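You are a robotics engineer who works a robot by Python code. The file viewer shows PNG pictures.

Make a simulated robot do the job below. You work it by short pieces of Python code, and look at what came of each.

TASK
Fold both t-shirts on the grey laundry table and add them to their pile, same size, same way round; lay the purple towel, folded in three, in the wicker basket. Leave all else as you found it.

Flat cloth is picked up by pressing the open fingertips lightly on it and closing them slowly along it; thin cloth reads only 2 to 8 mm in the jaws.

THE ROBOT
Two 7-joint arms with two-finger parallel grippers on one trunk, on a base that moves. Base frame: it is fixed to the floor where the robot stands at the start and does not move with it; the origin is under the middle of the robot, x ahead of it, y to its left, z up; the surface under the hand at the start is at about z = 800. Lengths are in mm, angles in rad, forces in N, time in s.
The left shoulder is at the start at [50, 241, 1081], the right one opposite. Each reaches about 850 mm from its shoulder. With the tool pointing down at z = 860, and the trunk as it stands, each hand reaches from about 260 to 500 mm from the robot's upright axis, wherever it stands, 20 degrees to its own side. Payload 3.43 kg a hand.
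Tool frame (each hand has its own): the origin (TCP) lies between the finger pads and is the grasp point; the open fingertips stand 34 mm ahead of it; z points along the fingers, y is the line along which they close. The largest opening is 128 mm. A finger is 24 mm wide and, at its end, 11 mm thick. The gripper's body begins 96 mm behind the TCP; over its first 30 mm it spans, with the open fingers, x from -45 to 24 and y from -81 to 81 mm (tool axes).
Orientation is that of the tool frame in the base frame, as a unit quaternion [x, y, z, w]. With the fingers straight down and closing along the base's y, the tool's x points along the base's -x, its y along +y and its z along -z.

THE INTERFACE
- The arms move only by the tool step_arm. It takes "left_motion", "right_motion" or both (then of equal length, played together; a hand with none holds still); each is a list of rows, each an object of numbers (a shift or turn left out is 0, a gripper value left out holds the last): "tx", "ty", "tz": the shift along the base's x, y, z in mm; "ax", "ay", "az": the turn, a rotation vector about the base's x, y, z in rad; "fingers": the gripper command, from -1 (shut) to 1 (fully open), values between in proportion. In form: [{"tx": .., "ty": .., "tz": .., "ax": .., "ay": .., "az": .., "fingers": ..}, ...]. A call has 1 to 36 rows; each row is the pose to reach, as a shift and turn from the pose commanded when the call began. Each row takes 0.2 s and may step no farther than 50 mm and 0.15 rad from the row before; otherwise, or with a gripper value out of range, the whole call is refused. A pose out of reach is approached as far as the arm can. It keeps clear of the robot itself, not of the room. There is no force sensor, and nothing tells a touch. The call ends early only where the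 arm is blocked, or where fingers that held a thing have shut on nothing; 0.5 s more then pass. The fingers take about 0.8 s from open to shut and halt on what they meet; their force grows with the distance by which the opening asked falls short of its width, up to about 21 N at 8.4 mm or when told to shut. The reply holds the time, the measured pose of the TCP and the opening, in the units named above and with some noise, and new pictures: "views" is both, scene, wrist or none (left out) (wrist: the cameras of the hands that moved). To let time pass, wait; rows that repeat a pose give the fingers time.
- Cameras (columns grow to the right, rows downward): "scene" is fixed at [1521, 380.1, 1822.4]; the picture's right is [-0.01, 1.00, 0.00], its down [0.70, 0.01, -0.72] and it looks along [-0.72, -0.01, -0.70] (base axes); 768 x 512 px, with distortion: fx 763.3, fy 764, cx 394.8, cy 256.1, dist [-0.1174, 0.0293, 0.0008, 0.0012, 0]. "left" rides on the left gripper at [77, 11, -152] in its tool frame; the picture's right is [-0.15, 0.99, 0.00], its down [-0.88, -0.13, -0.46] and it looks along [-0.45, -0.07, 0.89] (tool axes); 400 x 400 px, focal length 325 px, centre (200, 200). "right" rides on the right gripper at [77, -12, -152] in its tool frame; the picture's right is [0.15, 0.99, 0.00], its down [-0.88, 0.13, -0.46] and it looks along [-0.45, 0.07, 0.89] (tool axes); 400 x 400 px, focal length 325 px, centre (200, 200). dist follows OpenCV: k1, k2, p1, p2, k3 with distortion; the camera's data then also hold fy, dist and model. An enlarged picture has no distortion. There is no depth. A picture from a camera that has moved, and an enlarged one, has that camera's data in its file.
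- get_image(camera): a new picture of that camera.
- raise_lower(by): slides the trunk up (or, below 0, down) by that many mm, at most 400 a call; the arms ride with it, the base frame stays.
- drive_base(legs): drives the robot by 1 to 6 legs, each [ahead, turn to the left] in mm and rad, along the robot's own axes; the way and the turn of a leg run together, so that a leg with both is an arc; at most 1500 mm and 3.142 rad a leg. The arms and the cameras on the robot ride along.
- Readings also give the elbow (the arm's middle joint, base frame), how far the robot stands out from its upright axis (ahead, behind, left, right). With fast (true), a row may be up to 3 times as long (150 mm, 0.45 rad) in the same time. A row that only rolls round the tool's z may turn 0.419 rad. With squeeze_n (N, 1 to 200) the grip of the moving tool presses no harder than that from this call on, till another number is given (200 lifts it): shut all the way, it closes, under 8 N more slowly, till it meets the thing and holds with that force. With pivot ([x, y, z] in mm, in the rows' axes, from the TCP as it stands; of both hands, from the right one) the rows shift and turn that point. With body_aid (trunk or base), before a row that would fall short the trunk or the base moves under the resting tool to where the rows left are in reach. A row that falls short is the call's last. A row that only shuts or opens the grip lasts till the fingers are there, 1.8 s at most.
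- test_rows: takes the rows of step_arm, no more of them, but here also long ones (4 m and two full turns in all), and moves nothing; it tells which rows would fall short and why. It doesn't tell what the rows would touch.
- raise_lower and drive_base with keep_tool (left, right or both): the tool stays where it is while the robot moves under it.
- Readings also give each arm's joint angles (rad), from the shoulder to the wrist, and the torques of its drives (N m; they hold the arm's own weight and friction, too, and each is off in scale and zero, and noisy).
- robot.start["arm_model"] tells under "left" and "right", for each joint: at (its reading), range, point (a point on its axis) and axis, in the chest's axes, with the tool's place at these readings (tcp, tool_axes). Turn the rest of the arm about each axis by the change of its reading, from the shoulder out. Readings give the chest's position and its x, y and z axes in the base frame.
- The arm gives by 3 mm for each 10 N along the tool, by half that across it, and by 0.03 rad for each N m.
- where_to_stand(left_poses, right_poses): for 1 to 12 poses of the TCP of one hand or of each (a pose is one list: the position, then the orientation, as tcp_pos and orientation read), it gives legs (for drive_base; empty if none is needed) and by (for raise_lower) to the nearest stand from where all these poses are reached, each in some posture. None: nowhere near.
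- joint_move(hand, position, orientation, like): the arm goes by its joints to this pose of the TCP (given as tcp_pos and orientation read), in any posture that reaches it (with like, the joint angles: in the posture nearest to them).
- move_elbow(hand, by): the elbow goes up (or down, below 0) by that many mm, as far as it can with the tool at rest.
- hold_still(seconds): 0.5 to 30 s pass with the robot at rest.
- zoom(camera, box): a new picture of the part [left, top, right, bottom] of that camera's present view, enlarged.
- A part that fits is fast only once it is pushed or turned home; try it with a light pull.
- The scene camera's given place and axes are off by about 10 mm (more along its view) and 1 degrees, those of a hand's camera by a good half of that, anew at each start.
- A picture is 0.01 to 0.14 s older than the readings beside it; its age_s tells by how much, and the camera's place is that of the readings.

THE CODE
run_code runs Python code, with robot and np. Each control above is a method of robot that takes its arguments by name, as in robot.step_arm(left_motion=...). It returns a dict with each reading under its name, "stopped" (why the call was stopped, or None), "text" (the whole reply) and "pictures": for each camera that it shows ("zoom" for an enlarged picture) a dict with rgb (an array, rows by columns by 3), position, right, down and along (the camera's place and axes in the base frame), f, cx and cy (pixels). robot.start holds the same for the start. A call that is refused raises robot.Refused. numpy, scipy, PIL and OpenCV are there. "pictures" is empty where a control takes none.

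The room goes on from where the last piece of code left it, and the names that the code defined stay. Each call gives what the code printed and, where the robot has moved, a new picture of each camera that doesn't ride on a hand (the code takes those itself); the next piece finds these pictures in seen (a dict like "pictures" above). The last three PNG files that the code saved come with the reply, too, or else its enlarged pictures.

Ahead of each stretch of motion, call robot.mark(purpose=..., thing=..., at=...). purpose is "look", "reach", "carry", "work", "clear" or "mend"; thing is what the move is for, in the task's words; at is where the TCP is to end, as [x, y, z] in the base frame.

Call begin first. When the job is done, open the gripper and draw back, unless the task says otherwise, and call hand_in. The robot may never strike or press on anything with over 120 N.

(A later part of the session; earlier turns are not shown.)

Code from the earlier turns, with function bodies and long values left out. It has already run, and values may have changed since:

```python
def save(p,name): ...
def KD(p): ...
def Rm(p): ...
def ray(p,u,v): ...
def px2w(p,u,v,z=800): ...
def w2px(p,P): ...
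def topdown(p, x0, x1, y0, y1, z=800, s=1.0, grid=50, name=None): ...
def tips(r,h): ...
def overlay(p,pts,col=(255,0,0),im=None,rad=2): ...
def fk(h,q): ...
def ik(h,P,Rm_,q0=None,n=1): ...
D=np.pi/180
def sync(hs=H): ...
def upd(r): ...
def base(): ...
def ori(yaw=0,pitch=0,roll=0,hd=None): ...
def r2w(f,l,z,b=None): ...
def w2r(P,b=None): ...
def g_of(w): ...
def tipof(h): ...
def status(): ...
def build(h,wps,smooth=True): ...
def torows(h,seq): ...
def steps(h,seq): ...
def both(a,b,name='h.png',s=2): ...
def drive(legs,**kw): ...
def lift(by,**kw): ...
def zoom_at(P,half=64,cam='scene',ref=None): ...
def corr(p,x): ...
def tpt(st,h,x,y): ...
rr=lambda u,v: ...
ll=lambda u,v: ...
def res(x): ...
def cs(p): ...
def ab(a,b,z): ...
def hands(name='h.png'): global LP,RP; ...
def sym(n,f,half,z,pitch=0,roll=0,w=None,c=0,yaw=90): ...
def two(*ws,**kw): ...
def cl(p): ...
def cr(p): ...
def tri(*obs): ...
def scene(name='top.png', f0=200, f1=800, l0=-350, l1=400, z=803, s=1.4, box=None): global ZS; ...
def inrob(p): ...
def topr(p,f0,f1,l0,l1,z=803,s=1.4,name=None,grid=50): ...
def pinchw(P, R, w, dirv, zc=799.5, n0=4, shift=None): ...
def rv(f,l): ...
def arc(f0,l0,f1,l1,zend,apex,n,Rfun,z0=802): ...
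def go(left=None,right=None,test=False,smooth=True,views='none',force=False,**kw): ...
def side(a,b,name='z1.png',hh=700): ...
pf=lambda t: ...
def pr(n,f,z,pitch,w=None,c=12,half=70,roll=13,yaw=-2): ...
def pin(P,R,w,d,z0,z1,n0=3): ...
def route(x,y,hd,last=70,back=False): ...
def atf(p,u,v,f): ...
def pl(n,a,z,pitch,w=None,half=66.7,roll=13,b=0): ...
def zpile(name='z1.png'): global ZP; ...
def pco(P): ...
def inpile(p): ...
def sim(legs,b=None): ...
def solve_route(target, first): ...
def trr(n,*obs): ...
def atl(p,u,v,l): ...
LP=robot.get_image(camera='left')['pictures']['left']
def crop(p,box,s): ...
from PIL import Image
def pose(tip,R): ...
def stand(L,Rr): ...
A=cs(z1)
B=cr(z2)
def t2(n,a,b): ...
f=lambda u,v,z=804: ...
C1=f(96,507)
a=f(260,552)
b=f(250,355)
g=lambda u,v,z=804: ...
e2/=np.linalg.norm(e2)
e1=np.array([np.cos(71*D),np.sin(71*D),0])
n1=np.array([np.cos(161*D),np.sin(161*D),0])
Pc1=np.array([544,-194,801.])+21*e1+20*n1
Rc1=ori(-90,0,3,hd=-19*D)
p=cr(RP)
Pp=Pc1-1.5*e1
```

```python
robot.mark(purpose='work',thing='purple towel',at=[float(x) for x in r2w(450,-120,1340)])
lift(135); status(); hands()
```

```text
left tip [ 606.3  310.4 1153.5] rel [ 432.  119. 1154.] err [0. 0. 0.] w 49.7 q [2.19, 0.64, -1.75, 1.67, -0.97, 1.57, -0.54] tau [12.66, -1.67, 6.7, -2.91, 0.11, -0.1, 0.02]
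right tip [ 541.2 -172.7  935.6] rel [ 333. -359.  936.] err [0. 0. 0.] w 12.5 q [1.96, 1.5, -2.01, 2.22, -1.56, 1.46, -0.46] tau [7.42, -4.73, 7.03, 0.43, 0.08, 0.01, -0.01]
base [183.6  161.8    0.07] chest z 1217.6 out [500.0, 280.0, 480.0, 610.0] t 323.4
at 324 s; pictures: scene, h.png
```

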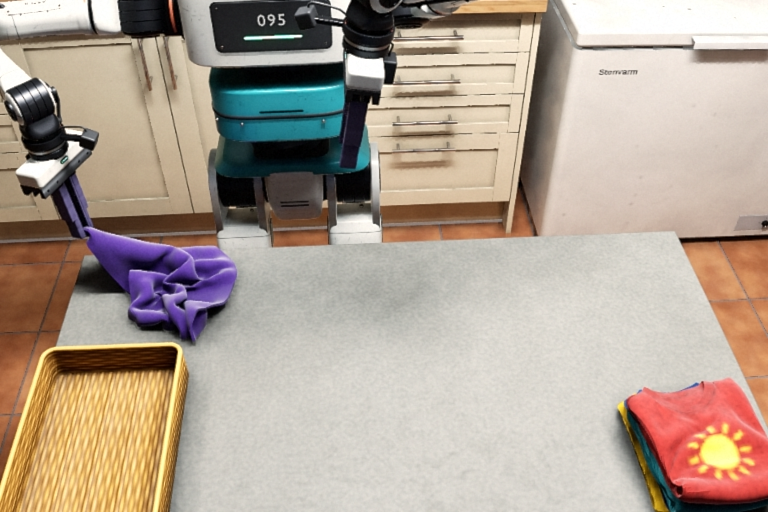

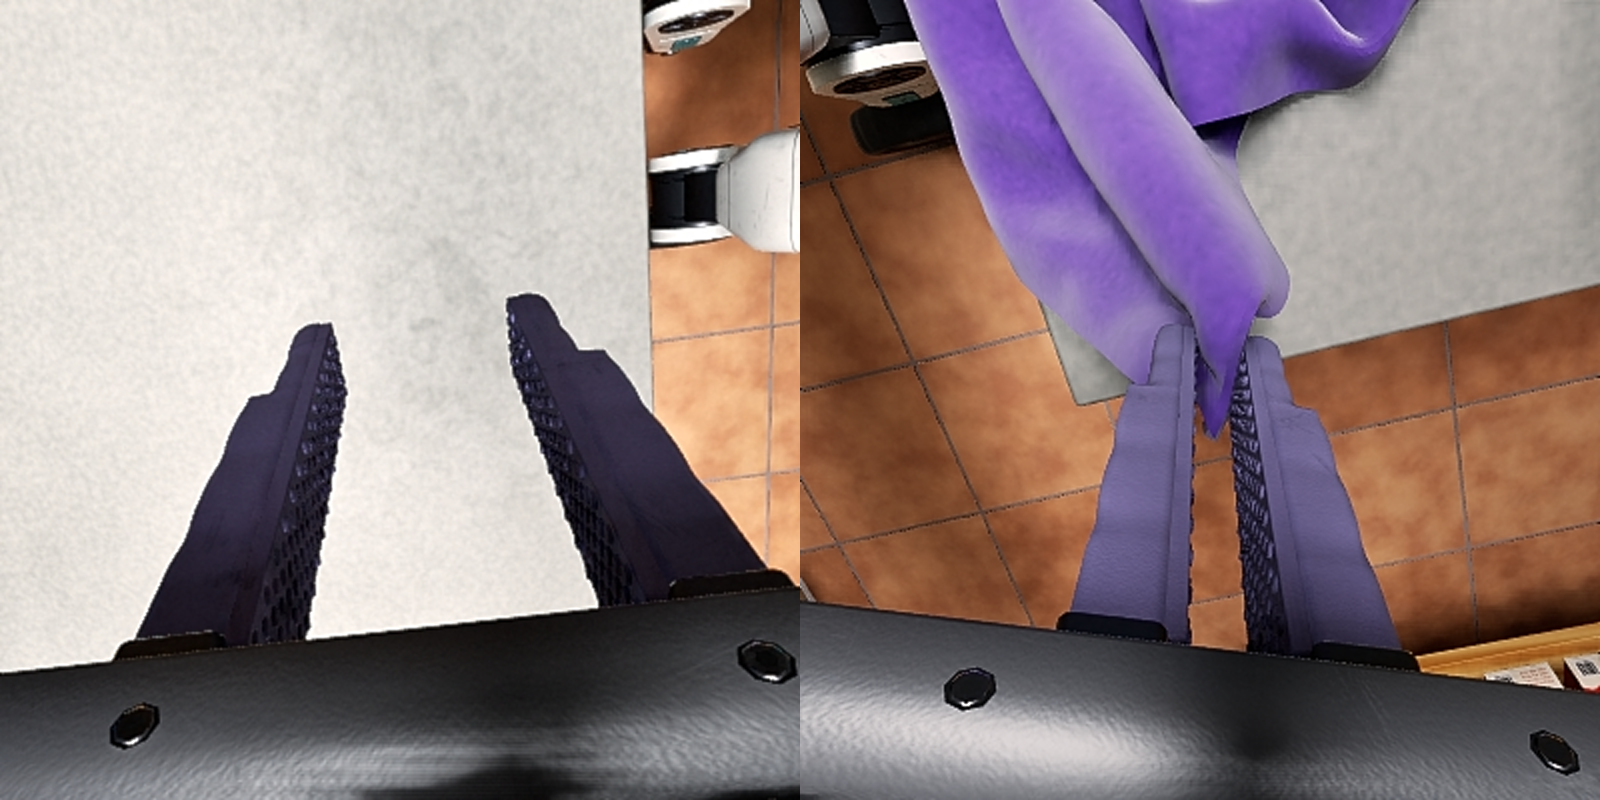

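```python
p=cr(RP); print('crate',[np.array(px2w(p,*rr(u,v),z)).ravel().round() for u,v in [(1420,655),(1598,625)] for z in (150,300,500)])
Lw=[(16,r2w(450,150,1060),ori(90,0,-65),50)]
Rw=[(7,r2w(370,-290,1160),ori(-100,12,5),None),(9,r2w(450,-70,1385),ori(-90,28,8),None)]
go(left=Lw,right=Rw,test=True)
```

```text
crate [array([  799., -1143.,   150.]), array([ 760., -982.,  300.]), array([ 709., -767.,  500.]), array([ 1139., -1127.,   150.]), array([1048., -968.,  300.]), array([ 926., -757.,  500.])]
TEST n 16 every row is in reach
at 325 s; pictures: scene
```

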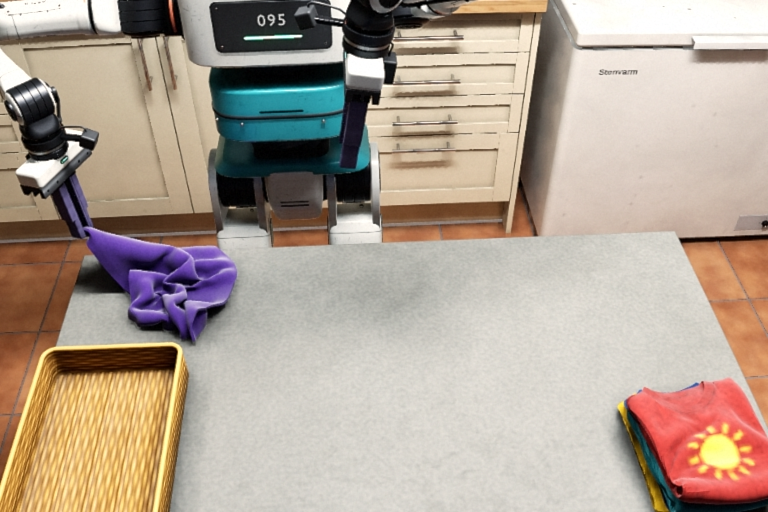

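```python
Lw=[(20,r2w(450,160,1060),ori(90,0,-65),50)]
Rw=[(9,r2w(370,-290,1160),ori(-100,12,5),None),(11,r2w(450,-70,1385),ori(-90,28,8),None)]
go(left=Lw,right=Rw); status(); hands()
z1=robot.zoom(camera='scene',box=[0,0,520,347])['pictures']['zoom']
Image.fromarray(z1['rgb']).resize((1536,1024),Image.LANCZOS).save('z1.png')
```

```text
left tip [ 622.   353.2 1060.5] rel [ 451.  160. 1061.] err [0.7 0.3 0.6] w 49.7 q [1.5, 1.21, -1.62, 1.68, -0.48, 1.1, -1.46] tau [10.73, -0.05, 7.54, 0.59, 0.88, -0.12, 0.08]
right tip [ 638.1  124.4 1385.1] rel [ 451.  -69. 1385.] err [0.7 0.8 0.1] w 7.7 q [2.52, 0.38, -1.54, 1.31, -1.12, 1.74, -0.55] tau [10.83, -0.63, 5.39, -3.11, -0.34, -0.51, 0.02]
base [183.6  161.9    0.07] chest z 1217.8 out [520.0, 280.0, 580.0, 400.0] t 329.7
at 331 s; pictures: scene, h.png, z1.png
```

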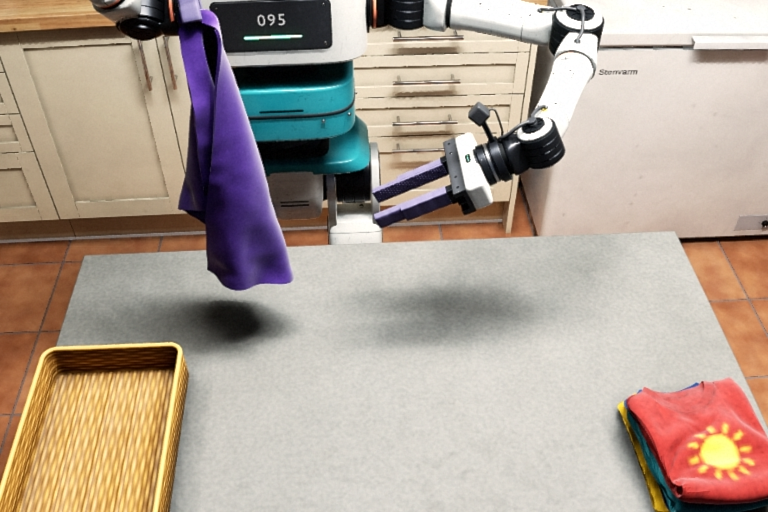

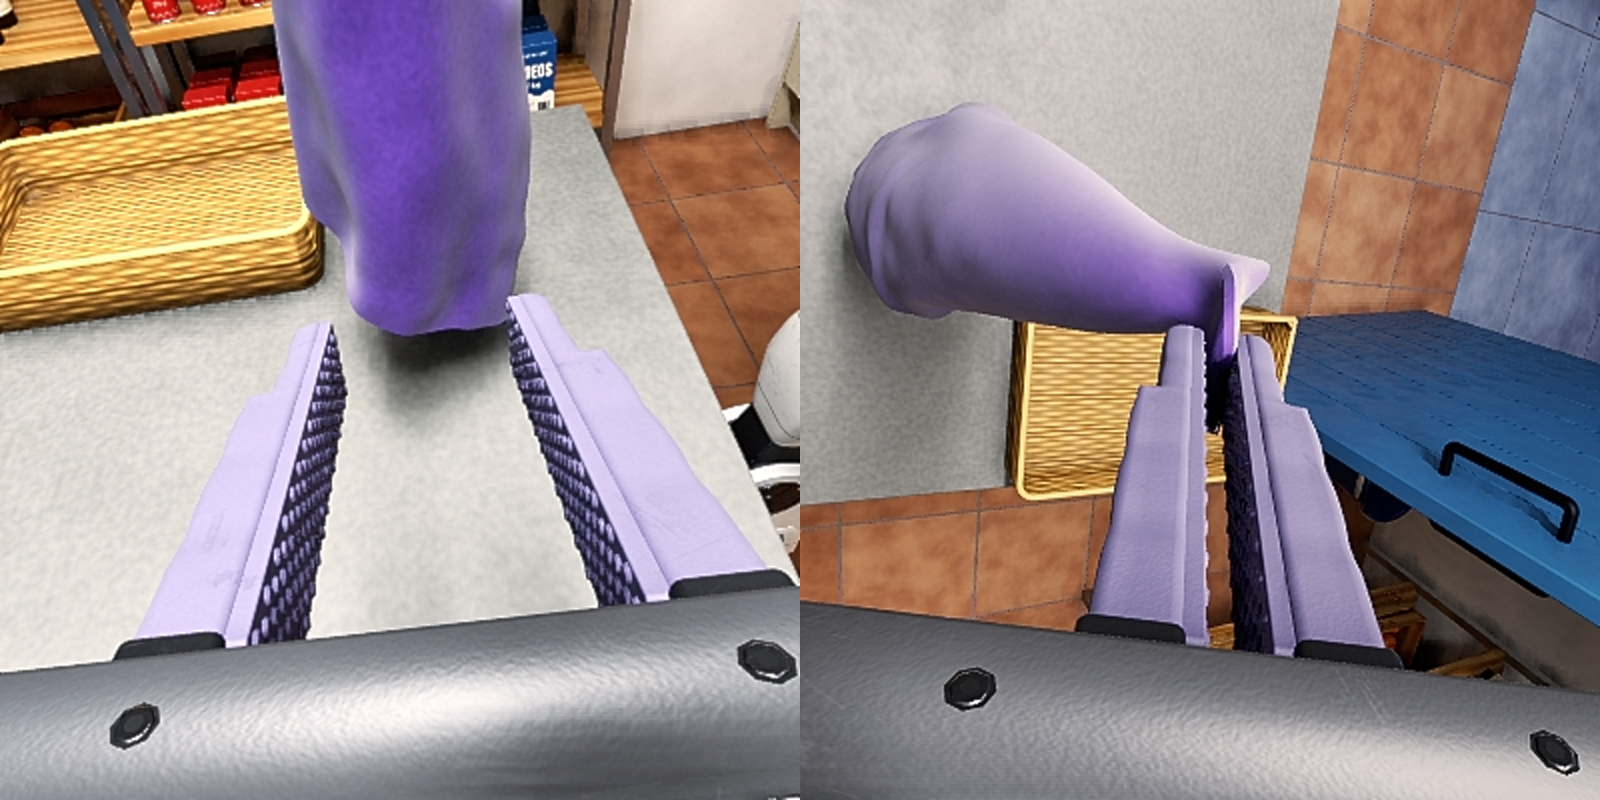

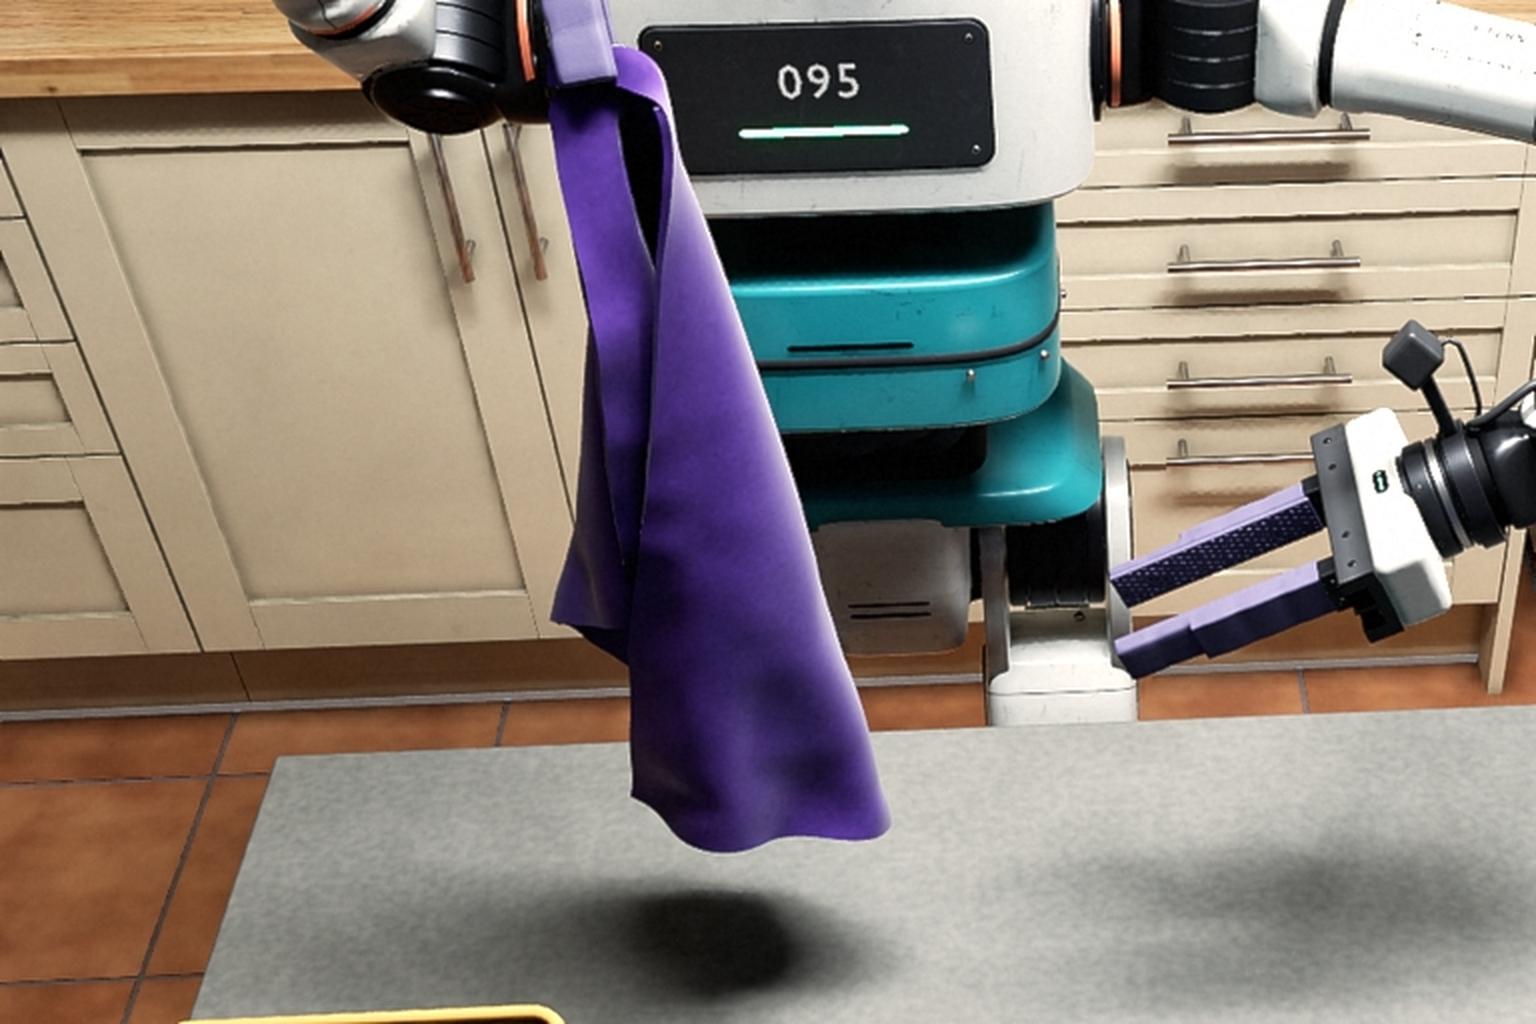

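```python
def onx(p,u,v,x):
    r=ray(p,u,v); P=np.array(p['position']); return P+r*(x-P[0])/r[0]
A=cs(z1)
for n,(u,v) in dict(c4=(632,797),c3=(553,620),bot=(725,852),l=(890,825),tip=(585,85)).items():
    print(n,[onx(A,u/2,v/2,x).round() for x in (600,640,680,720)])
p=cl(LP)
for x in [(305,205),(330,230),(350,290)]:
    print(tri((A,(632/2,797/2)),(p,ll(*x))))
z2=robot.zoom(camera='scene',box=[110,110,350,300])['pictures']['zoom']
Image.fromarray(z2['rgb']).resize((z2['rgb'].shape[1]*2,z2['rgb'].shape[0]*2),Image.LANCZOS).save('z2.png')
z3=robot.zoom(camera='scene',box=[130,0,280,100])['pictures']['zoom']
Image.fromarray(z3['rgb']).resize((z3['rgb'].shape[1]*3//2,z3['rgb'].shape[0]*3//2),Image.LANCZOS).save('z3.png')
hands()
```

```text
c4 [array([600.,  53., 902.]), array([640.,  67., 942.]), array([680.,  81., 982.]), array([ 720.,   95., 1022.])]
c3 [array([ 600.,   33., 1042.]), array([ 640.,   47., 1076.]), array([ 680.,   62., 1110.]), array([ 720.,   77., 1144.])]
bot [array([600., 103., 853.]), array([640., 115., 895.]), array([680., 127., 938.]), array([720., 139., 980.])]
l [array([600., 208., 878.]), array([640., 216., 919.]), array([680., 223., 960.]), array([ 720.,  230., 1001.])]
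tip [array([ 600.,  109., 1364.]), array([ 640.,  121., 1385.]), array([ 680.,  132., 1405.]), array([ 720.,  144., 1425.])]
(array([695.49967031,  98.44107974, 966.30222548]), [np.float64(27.5), np.float64(27.5)])
(array([681.44598945,  96.22741455, 947.69644516]), [np.float64(32.1), np.float64(32.1)])
(array([668.51559363, 103.36094917, 919.63604695]), [np.float64(49.2), np.float64(49.2)])
at 335 s; pictures: z2.png, z3.png, h.png
```

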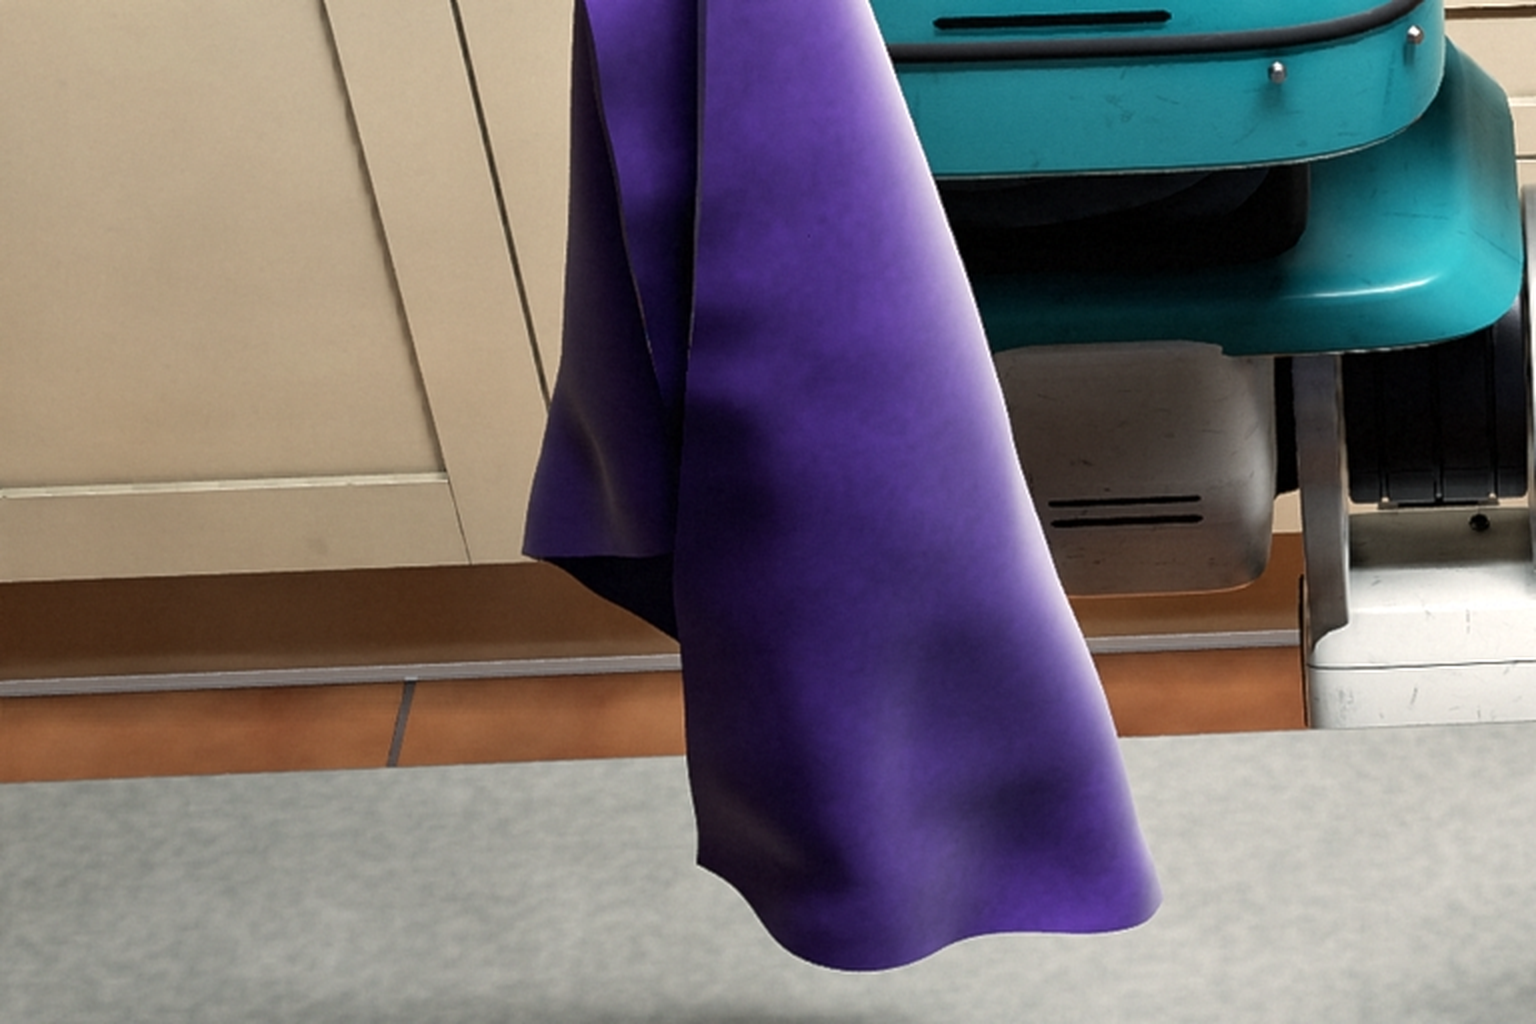

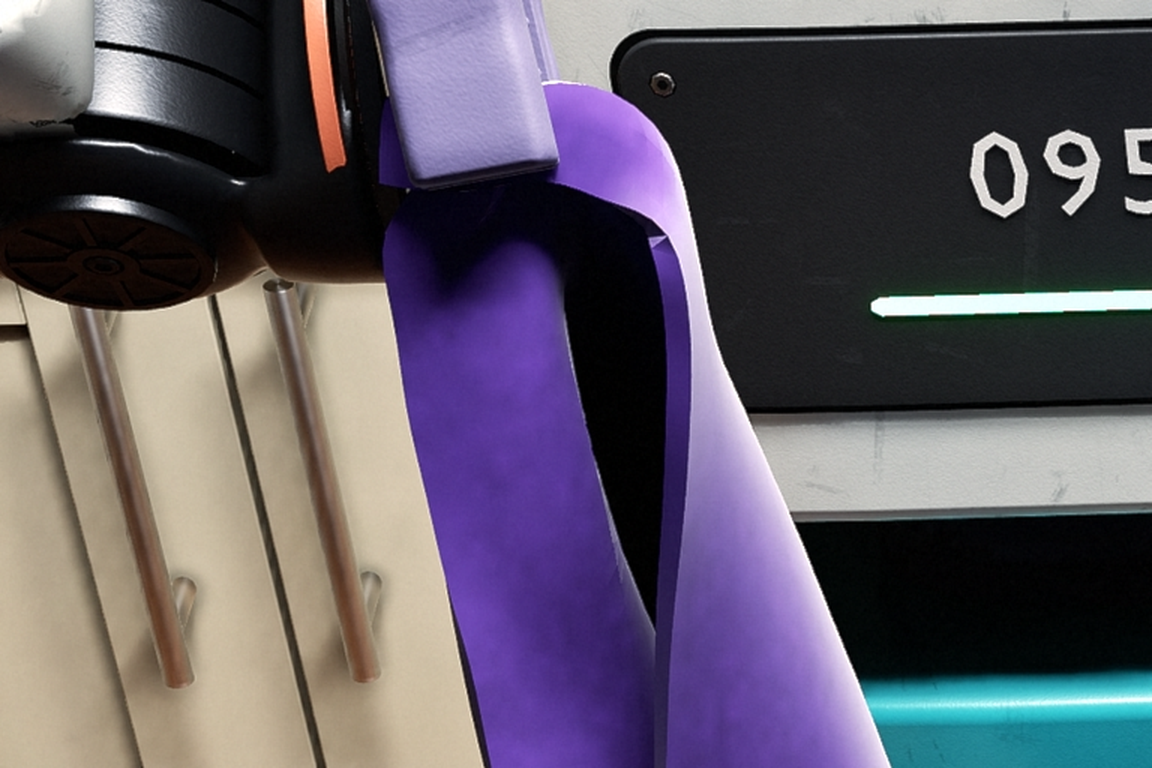

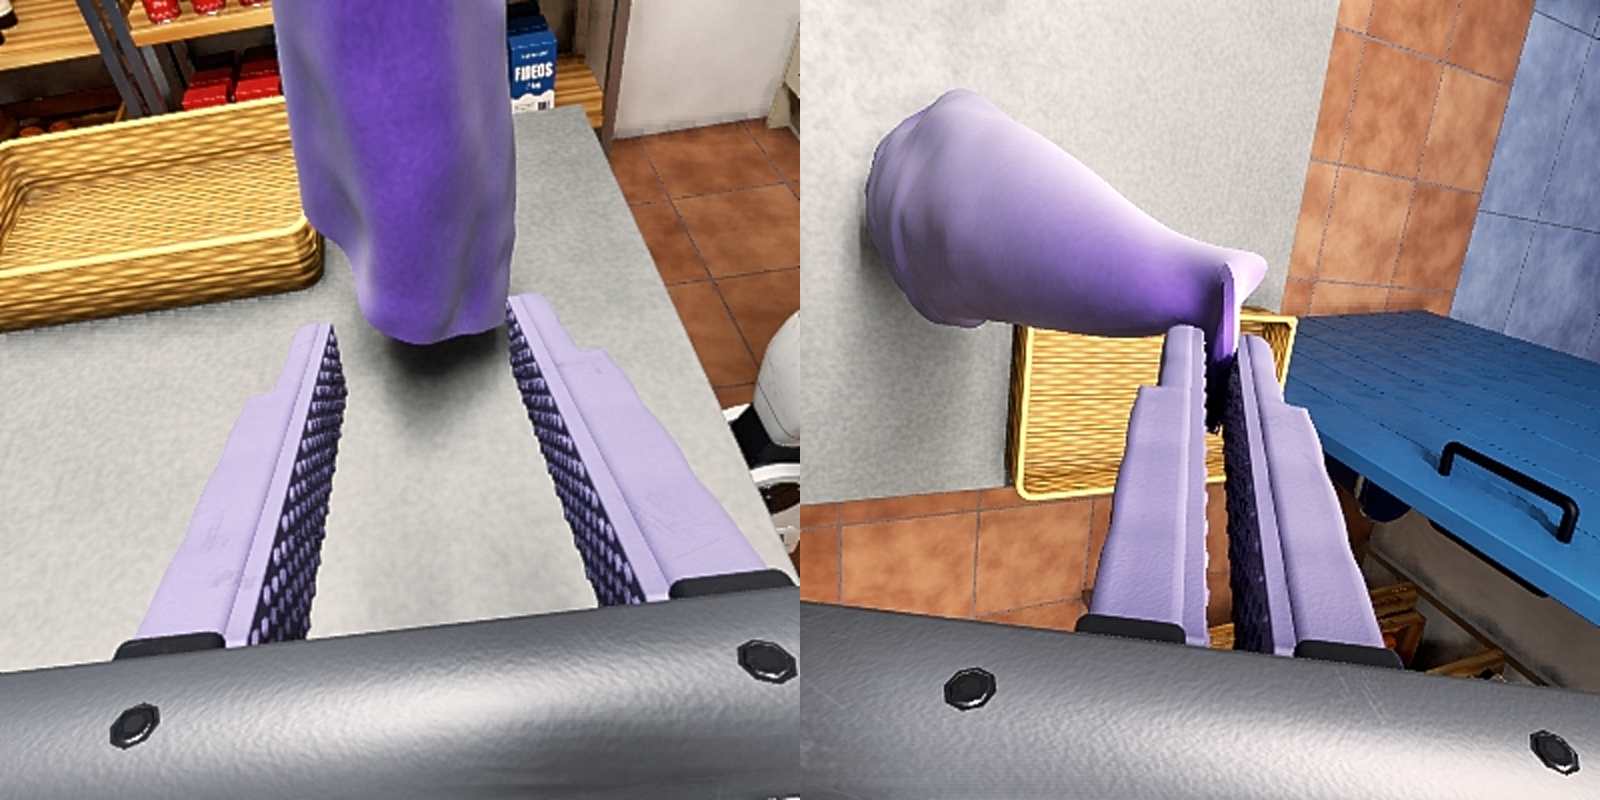

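```python
for h in ('left','right'):
    m=robot.start['arm_model'][h]
    js=m['joints'] if isinstance(m,dict) and 'joints' in m else m
    try: print(h,[np.round(j['range'],2).tolist() for j in js])
    except Exception as e: print(m)
def trial(left=None,right=None):
    W={h:list(w) for h,w in (('left',left),('right',right)) if w}
    seqs={h:build(h,W[h],False) for h in W}
    n=max(len(s) for s in seqs.values())
    for h in seqs: seqs[h]+= [seqs[h][-1]]*(n-len(seqs[h]))
    return robot.test_rows(**{h+'_motion':torows(h,s) for h,s in seqs.items()})['text'][:330]
for sg in (1,-1):
  for pitch,roll,z in [(20,8,1350),(10,10,1340),(0,10,1330)]:
    wp=[(3,r2w(450,-70,z),ori(-90+sg*a,pitch,roll),None) for a in (45,90,135,180)]
    print(sg,pitch,roll,z,trial(right=wp))
```

```text
{'at': [0.00593, 1.96018, 0.41382, 2.24449, -1.0088, 1.627, -2.36859], 'range': [[-1.15192, 2.96706], [-0.40143, 2.56563], [-2.56563, 2.56563], [0.03491, 2.51327], [-2.86234, 2.86234], [-2.00713, 2.00713], [-3.00197, 3.00197]], 'point': [[50.0, 176.7, 0.0], [50.0, 241.1, 0.0], [49.8, 327.2, 35.3], [67.6, 524.9, 125.2], [147.6, 470.6, 141.5], [293.5, 328.5, 153.3], [293.6, 328.4, 98.3]], 'axis': [[0.0, -1.0, 0.0], [1.0, 0.0, 0.0059], [0.0022, -0.9251, -0.3796], [0.4071, 0.3476, -0.8447], [-0.7152, 0.6965, -0.0581], [0.6976, 0.7164, 0.0001], [-0.0014, 0.0012, 1.0]], 'slides': [False, False, False, False, False, False, False], 'tcp': [293.8, 328.2, -82.7], 'tool_axes': [[-1.0, -0.0008, -0.0014], [-0.0008, 1.0, -0.0012], [0.0014, -0.0012, -1.0]]}
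{'at': [1.92737, 0.11467, -1.57219, 1.26117, -1.24267, 1.71356, -1.971], 'range': [[-1.15192, 2.96706], [-0.40143, 2.56563], [-2.56563, 2.56563], [0.03491, 2.51327], [-2.86234, 2.86234], [-2.00713, 2.00713], [-3.00197, 3.00197]], 'point': [[50.0, -176.8, 0.0], [50.0, -241.2, 0.0], [136.6, -251.8, 32.2], [340.8, -256.7, 108.3], [394.9, -177.5, 128.3], [473.7, 8.4, 157.3], [473.7, 8.5, 102.3]], 'axis': [[0.0, -1.0, 0.0], [0.349, 0.0, -0.9371], [0.931, -0.1143, 0.3467], [-0.3488, 0.0014, 0.9372], [0.3862, 0.9113, 0.1424], [-0.9207, 0.3902, 0.0005], [-0.0004, 0.0002, -1.0]], 'slides': [False, False, False, False, False, False, False], 'tcp': [473.6, 8.5, -78.7], 'tool_axes': [[-1.0, 0.0005, 0.0004], [0.0005, 1.0, 0.0002], [-0.0004, 0.0002, -1.0]]}
1 20 8 1350 right hand would fall short: row 10, 11, 12 (row 10: joint 6, 7 at its end (1 is at the shoulder); short by 1.0 mm and 0.052 rad; another posture of the arm reaches the last pose; with body_aid the robot looks for a place from which the rows are in reach)
1 10 10 1340 right hand would fall short: row 10, 11, 12 (row 10: joint 6, 7 at its end (1 is at the shoulder); short by 1.0 mm and 0.14 rad; another posture of the arm reaches the last pose; with body_aid the robot looks for a place from which the rows are in reach)
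1 0 10 1330 right hand would fall short: row 10, 11, 12 (row 10: joint 6, 7 at its end (1 is at the shoulder); short by 1.0 mm and 0.262 rad; another posture of the arm reaches the last pose; with body_aid the robot looks for a place from which the rows are in reach)
-1 20 8 1350 right hand would fall short: row 12 (row 12: joint 6, 7 at its end (1 is at the shoulder); short by 1.0 mm and 0.576 rad; another posture of the arm reaches the last pose; with body_aid the robot looks for a place from which the rows are in reach)
-1 10 10 1340 right hand would fall short: row 12 (row 12: joint 6, 7 at its end (1 is at the shoulder); short by 2.0 mm and 0.593 rad; another posture of the arm reaches the last pose; with body_aid the robot looks for a place from which the rows are in reach)
-1 0 10 1330 right hand would fall short: row 12 (row 12: joint 6, 7 at its end (1 is at the shoulder); short by 2.0 mm and 0.646 rad; another posture of the arm reaches the last pose; with body_aid the robot looks for a place from which the rows are in reach)
at 337 s; pictures: scene
```

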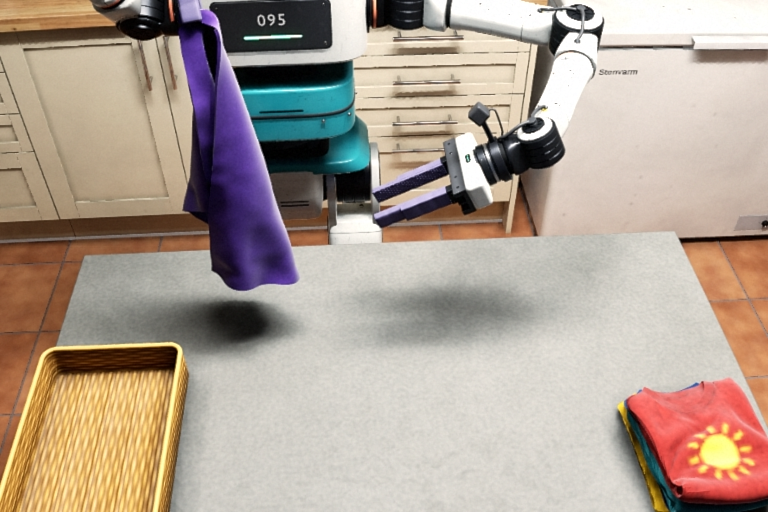

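```python
hd=base()[2]
Rw=[(6,r2w(465,-72,1370),ori(-143,23,9),None),(6,r2w(480,-75,1355),ori(-196,19,9),None),(6,r2w(490,-75,1345),ori(-248,17,9),None),(4,r2w(490,-75,1320),None,None)]
Lw=[(10,None,None,None),(12,r2w(395,120,990),ori(90,0,-62,hd=hd+16*D),50)]
if go(left=Lw,right=Rw,test=True):
    robot.mark(purpose='work',thing='purple towel',at=[float(x) for x in r2w(480,-80,1352)])
    go(left=Lw,right=Rw); status(); hands()
    z1=robot.zoom(camera='scene',box=[0,20,520,367])['pictures']['zoom']
    Image.fromarray(z1['rgb']).resize((1536,1024),Image.LANCZOS).save('z1.png')
```

```text
TEST n 26 every row is in reach
left tip [569.6 309.5 990.7] rel [395. 120. 991.] err [0.4 0.3 0.6] w 49.7 q [1.4, 1.41, -1.76, 2.18, -0.76, 0.5, -1.22] tau [7.33, 0.98, 6.64, 1.68, 0.4, -0.39, 0.08]
right tip [ 678.2  121.3 1320.2] rel [ 491.  -75. 1320.] err [0.7 0.  0.3] w 7.3 q [2.59, 0.3, -2.0, 1.2, -0.76, 1.57, 1.97] tau [12.28, 0.55, 4.82, -3.97, -0.19, -0.48, -0.07]
base [183.6  161.9    0.07] chest z 1217.6 out [520.0, 280.0, 610.0, 390.0] t 345.5
at 346 s; pictures: scene, h.png, z1.png
```

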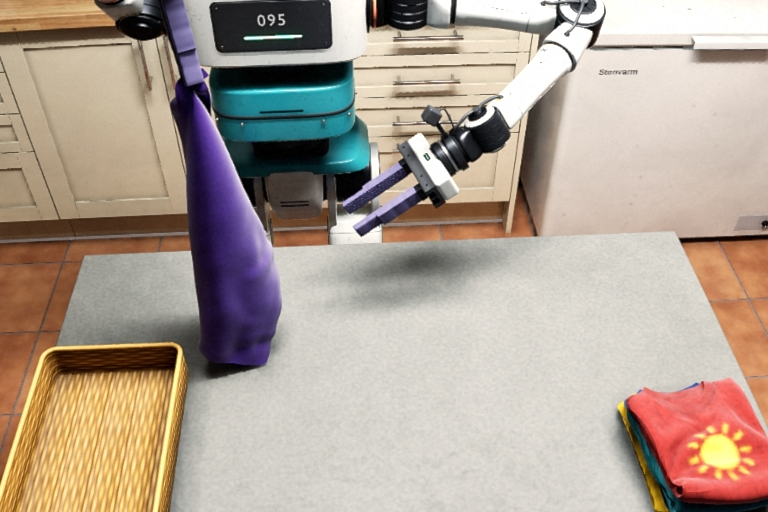

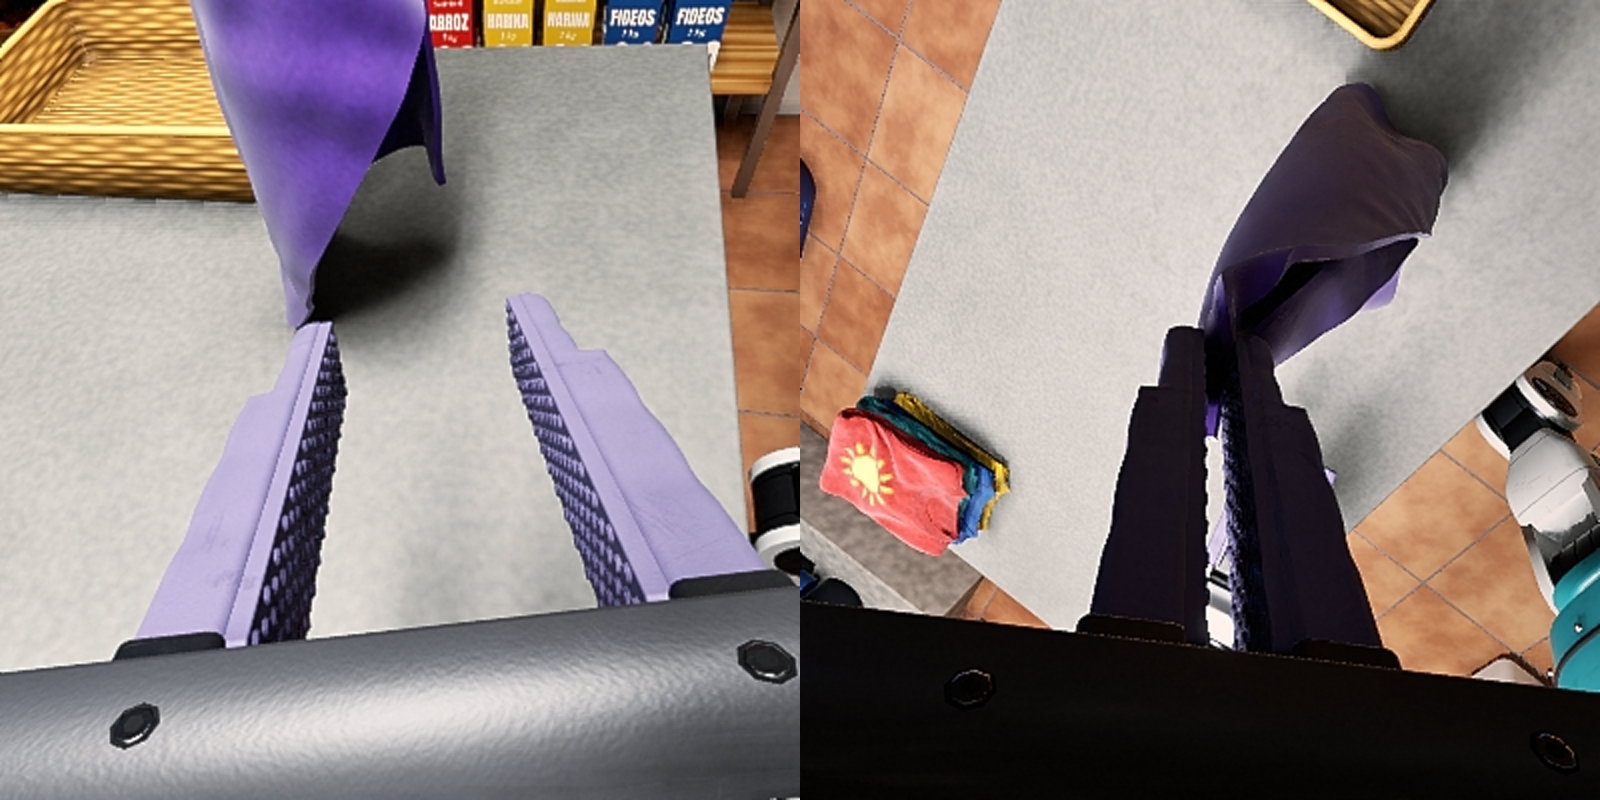

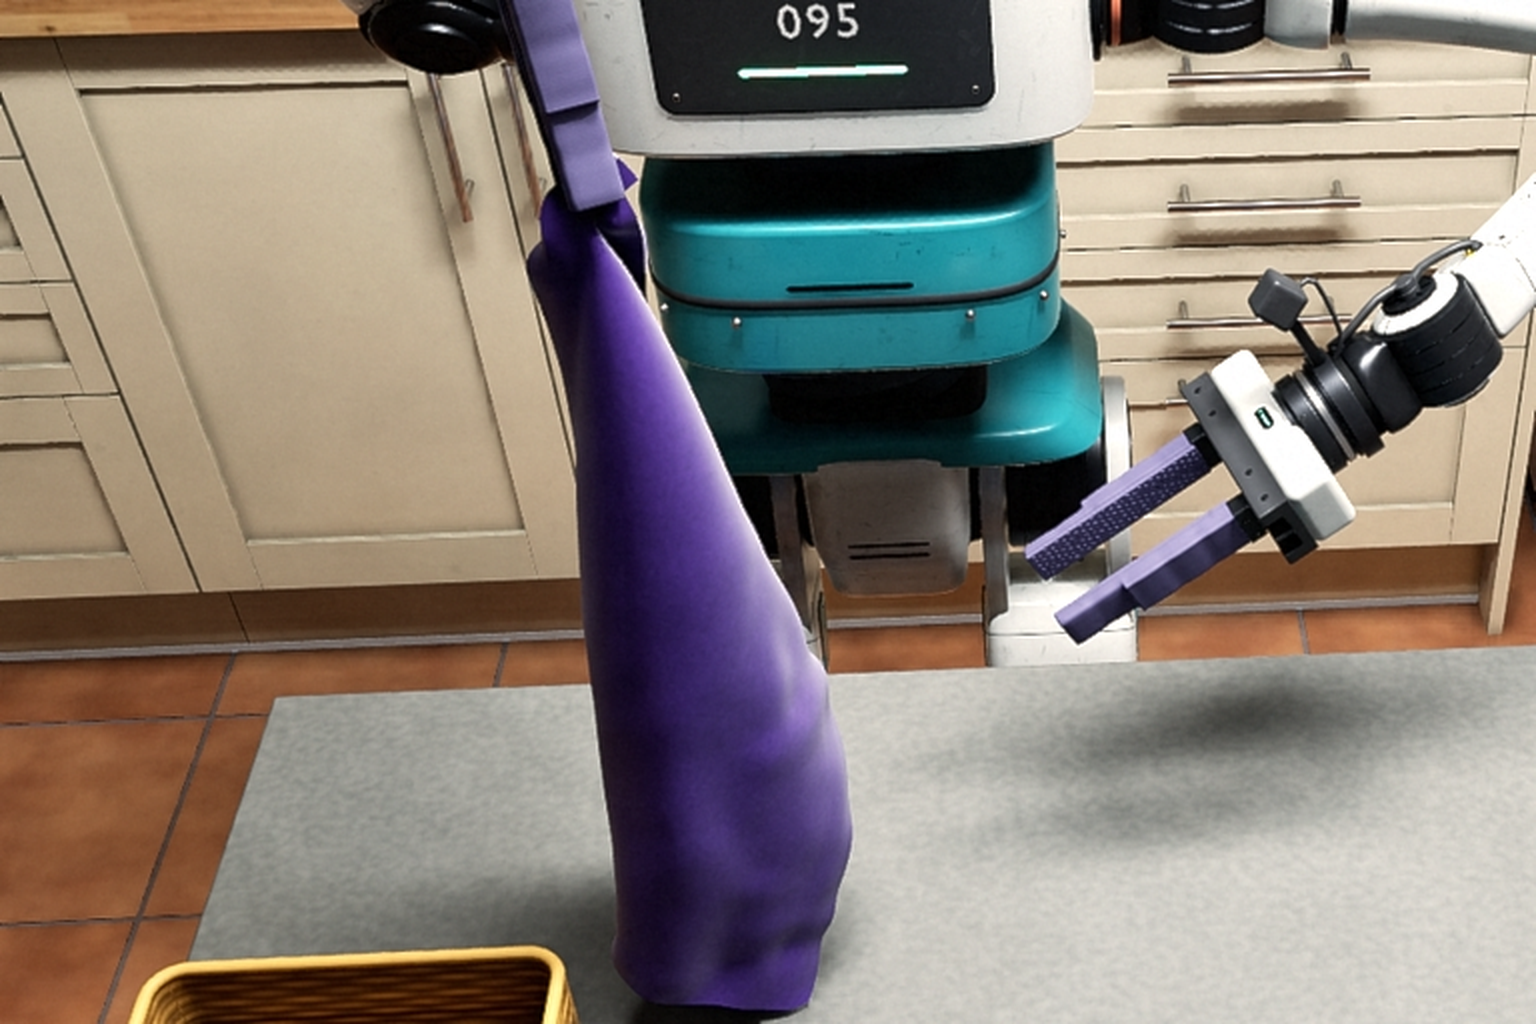

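```python
zl=robot.zoom(camera='left',box=[130,0,270,140])['pictures']['zoom']
zr=robot.zoom(camera='right',box=[195,30,345,180])['pictures']['zoom']
both(zl,zr,'z1.png'); hands()
```

```text
at 346 s; pictures: z1.png, h.png
```

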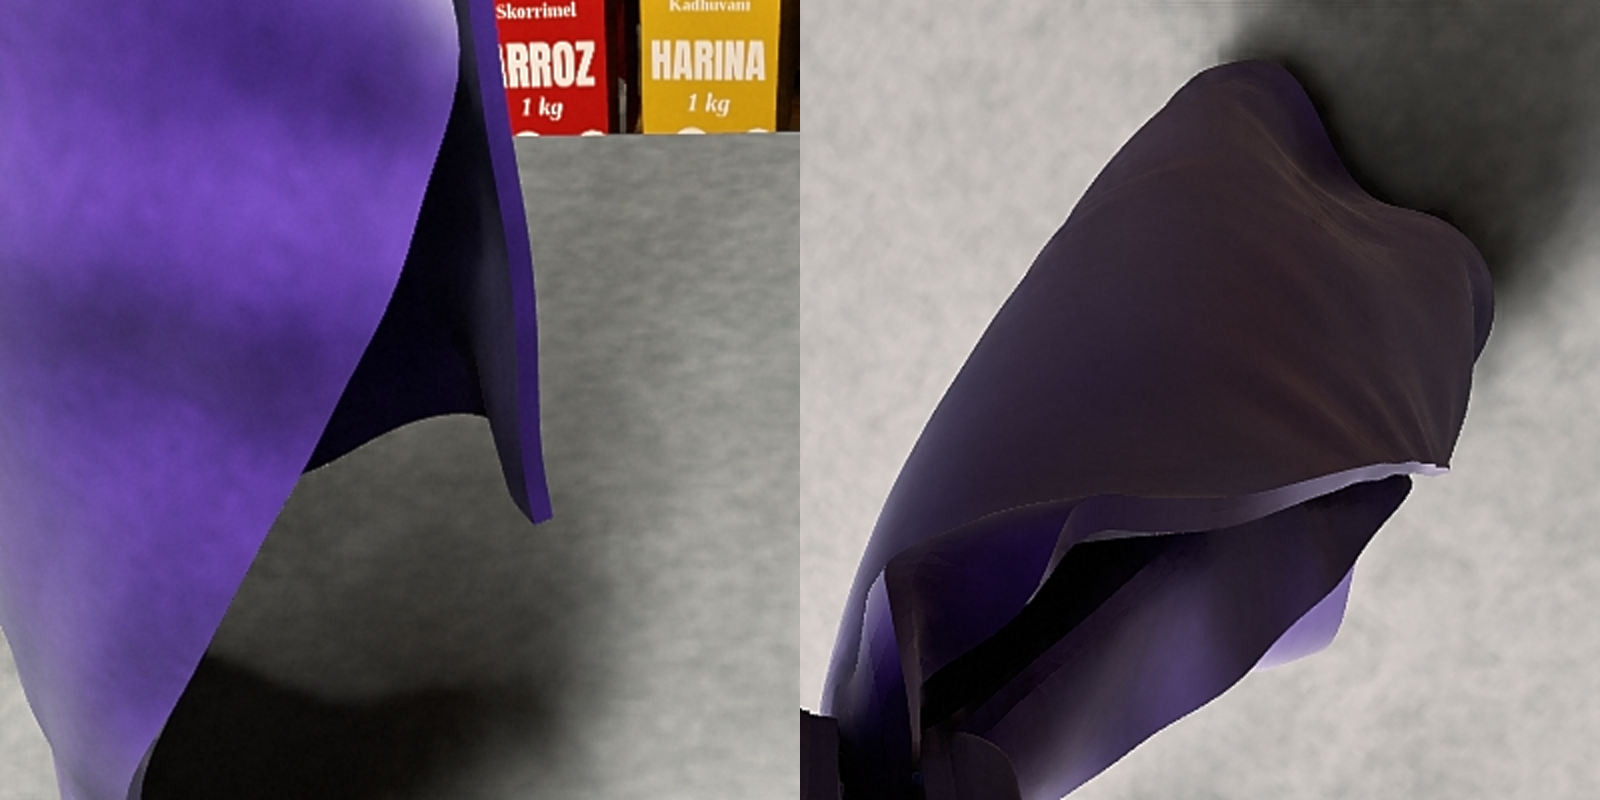

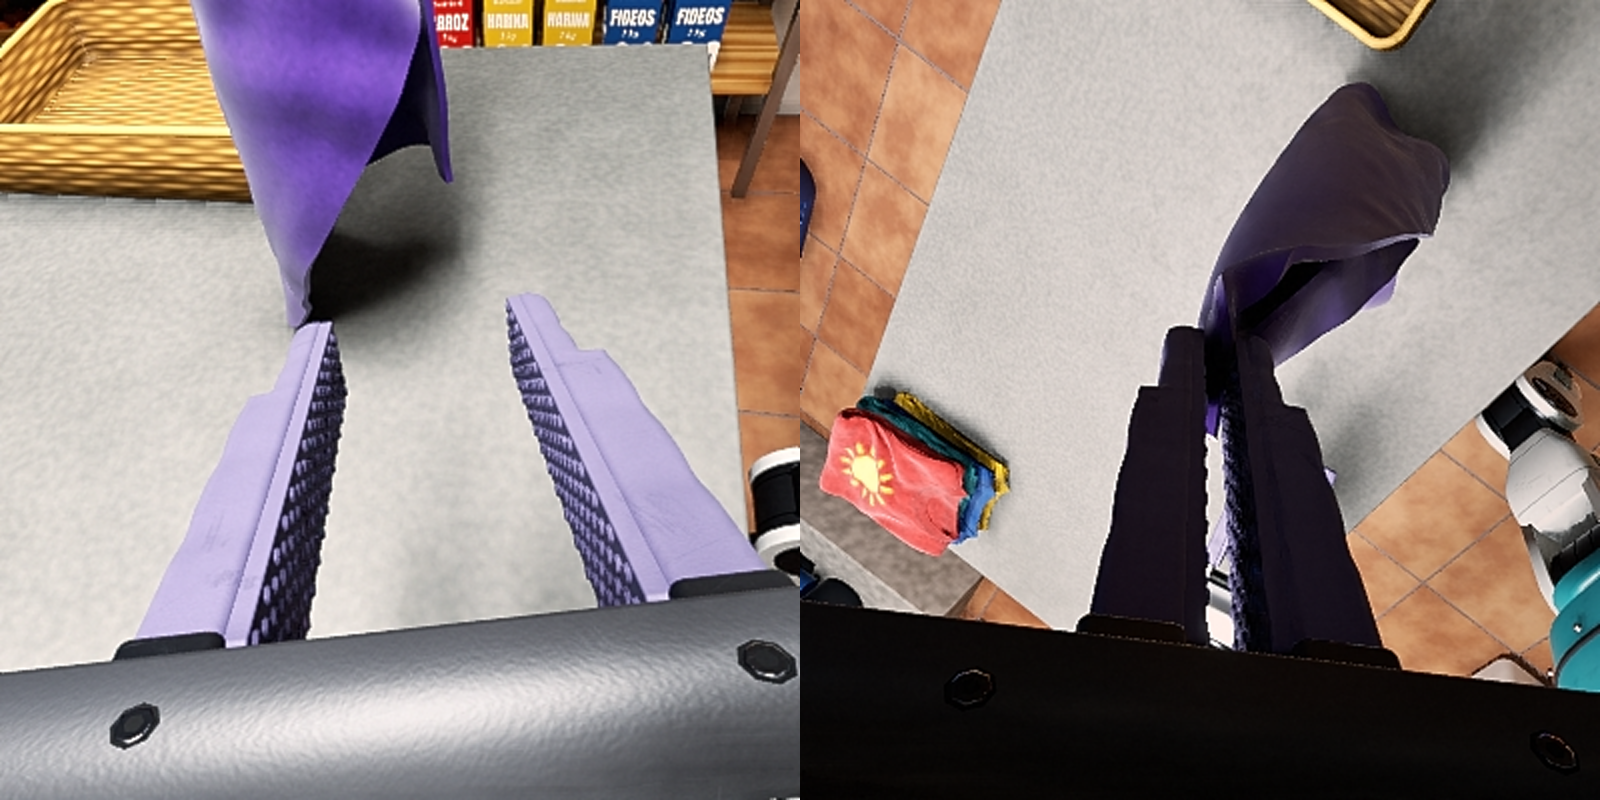

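```python
a=cl(zl); b=cr(zr)
C4=trr('C4',(a,ll(543,521)),(b,rr(1448,469))); print(C4.round())
Cb=trr('bottom',(a,ll(487,417)),(b,rr(1472,370))); print(Cb.round())
for u,v in [(1400,470),(1350,480),(1300,492)]:
    print([ (lambda P,e:(w2r(P).round(),e[0]))(*tri((a,ll(*x)),(b,rr(u,v)))) for x in [(530,380),(522,250),(505,130),(485,10)]])
Fd=trr('fold',(a,ll(455,60)),(b,rr(1408,480)))
print(w2r(a['position']).round())
```

```text
C4 [424. -75. 899.] [np.float64(1.2), np.float64(1.2)]
[612. 116. 899.]
bottom [ 439. -103.  904.] [np.float64(2.0), np.float64(2.0)]
[629.  90. 904.]
[(array([431., -73., 931.]), np.float64(5.9)), (array([432., -78., 954.]), np.float64(6.6)), (array([434., -81., 974.]), np.float64(6.3)), (array([436., -84., 992.]), np.float64(5.9))]
[(array([435., -65., 936.]), np.float64(11.9)), (array([436., -69., 958.]), np.float64(12.4)), (array([438., -73., 977.]), np.float64(11.9)), (array([440., -76., 995.]), np.float64(11.3))]
[(array([439., -55., 941.]), np.float64(17.9)), (array([440., -60., 963.]), np.float64(18.1)), (array([442., -64., 981.]), np.float64(17.4)), (array([443., -67., 999.]), np.float64(16.6))]
fold [437. -81. 986.] [np.float64(1.3), np.float64(1.3)]
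[ 357.  235. 1140.]
at 346 s; pictures: none, as the robot has not moved
```

```python
hd=base()[2]
Rg=ori(90,0,-77,hd=hd+22*D); zg=Rg.as_matrix()[:,2]; print(zg.round(2))
G=C4+np.array([0,0,23.])+zg*28
robot.mark(purpose='reach',thing='purple towel',at=[float(x) for x in G-34*zg])
go(left=[(5,G-zg*105,Rg,40),(3,G-zg*55,None,None)]); status(); hands()
```

```text
[ 0.43 -0.88 -0.22]
left tip [599.8 139.8 928.5] rel [414. -51. 929.] err [-0.  -0.3  0.3] w 39.1 q [0.8, 0.86, -1.49, 2.03, -0.58, -0.04, -1.67] tau [9.48, 1.95, 5.89, 4.65, -0.03, 0.02, 0.15]
right tip [ 677.8  121.5 1320.3] rel [ 490.  -75. 1320.] err [0.3 0.3 0.4] w 7.3 q [2.59, 0.3, -2.0, 1.2, -0.76, 1.57, 1.98] tau [11.76, 0.32, 4.93, -4.3, -0.14, -0.41, -0.06]
base [183.6  161.8    0.07] chest z 1217.9 out [520.0, 280.0, 520.0, 390.0] t 347.9
at 348 s; pictures: scene, h.png
```

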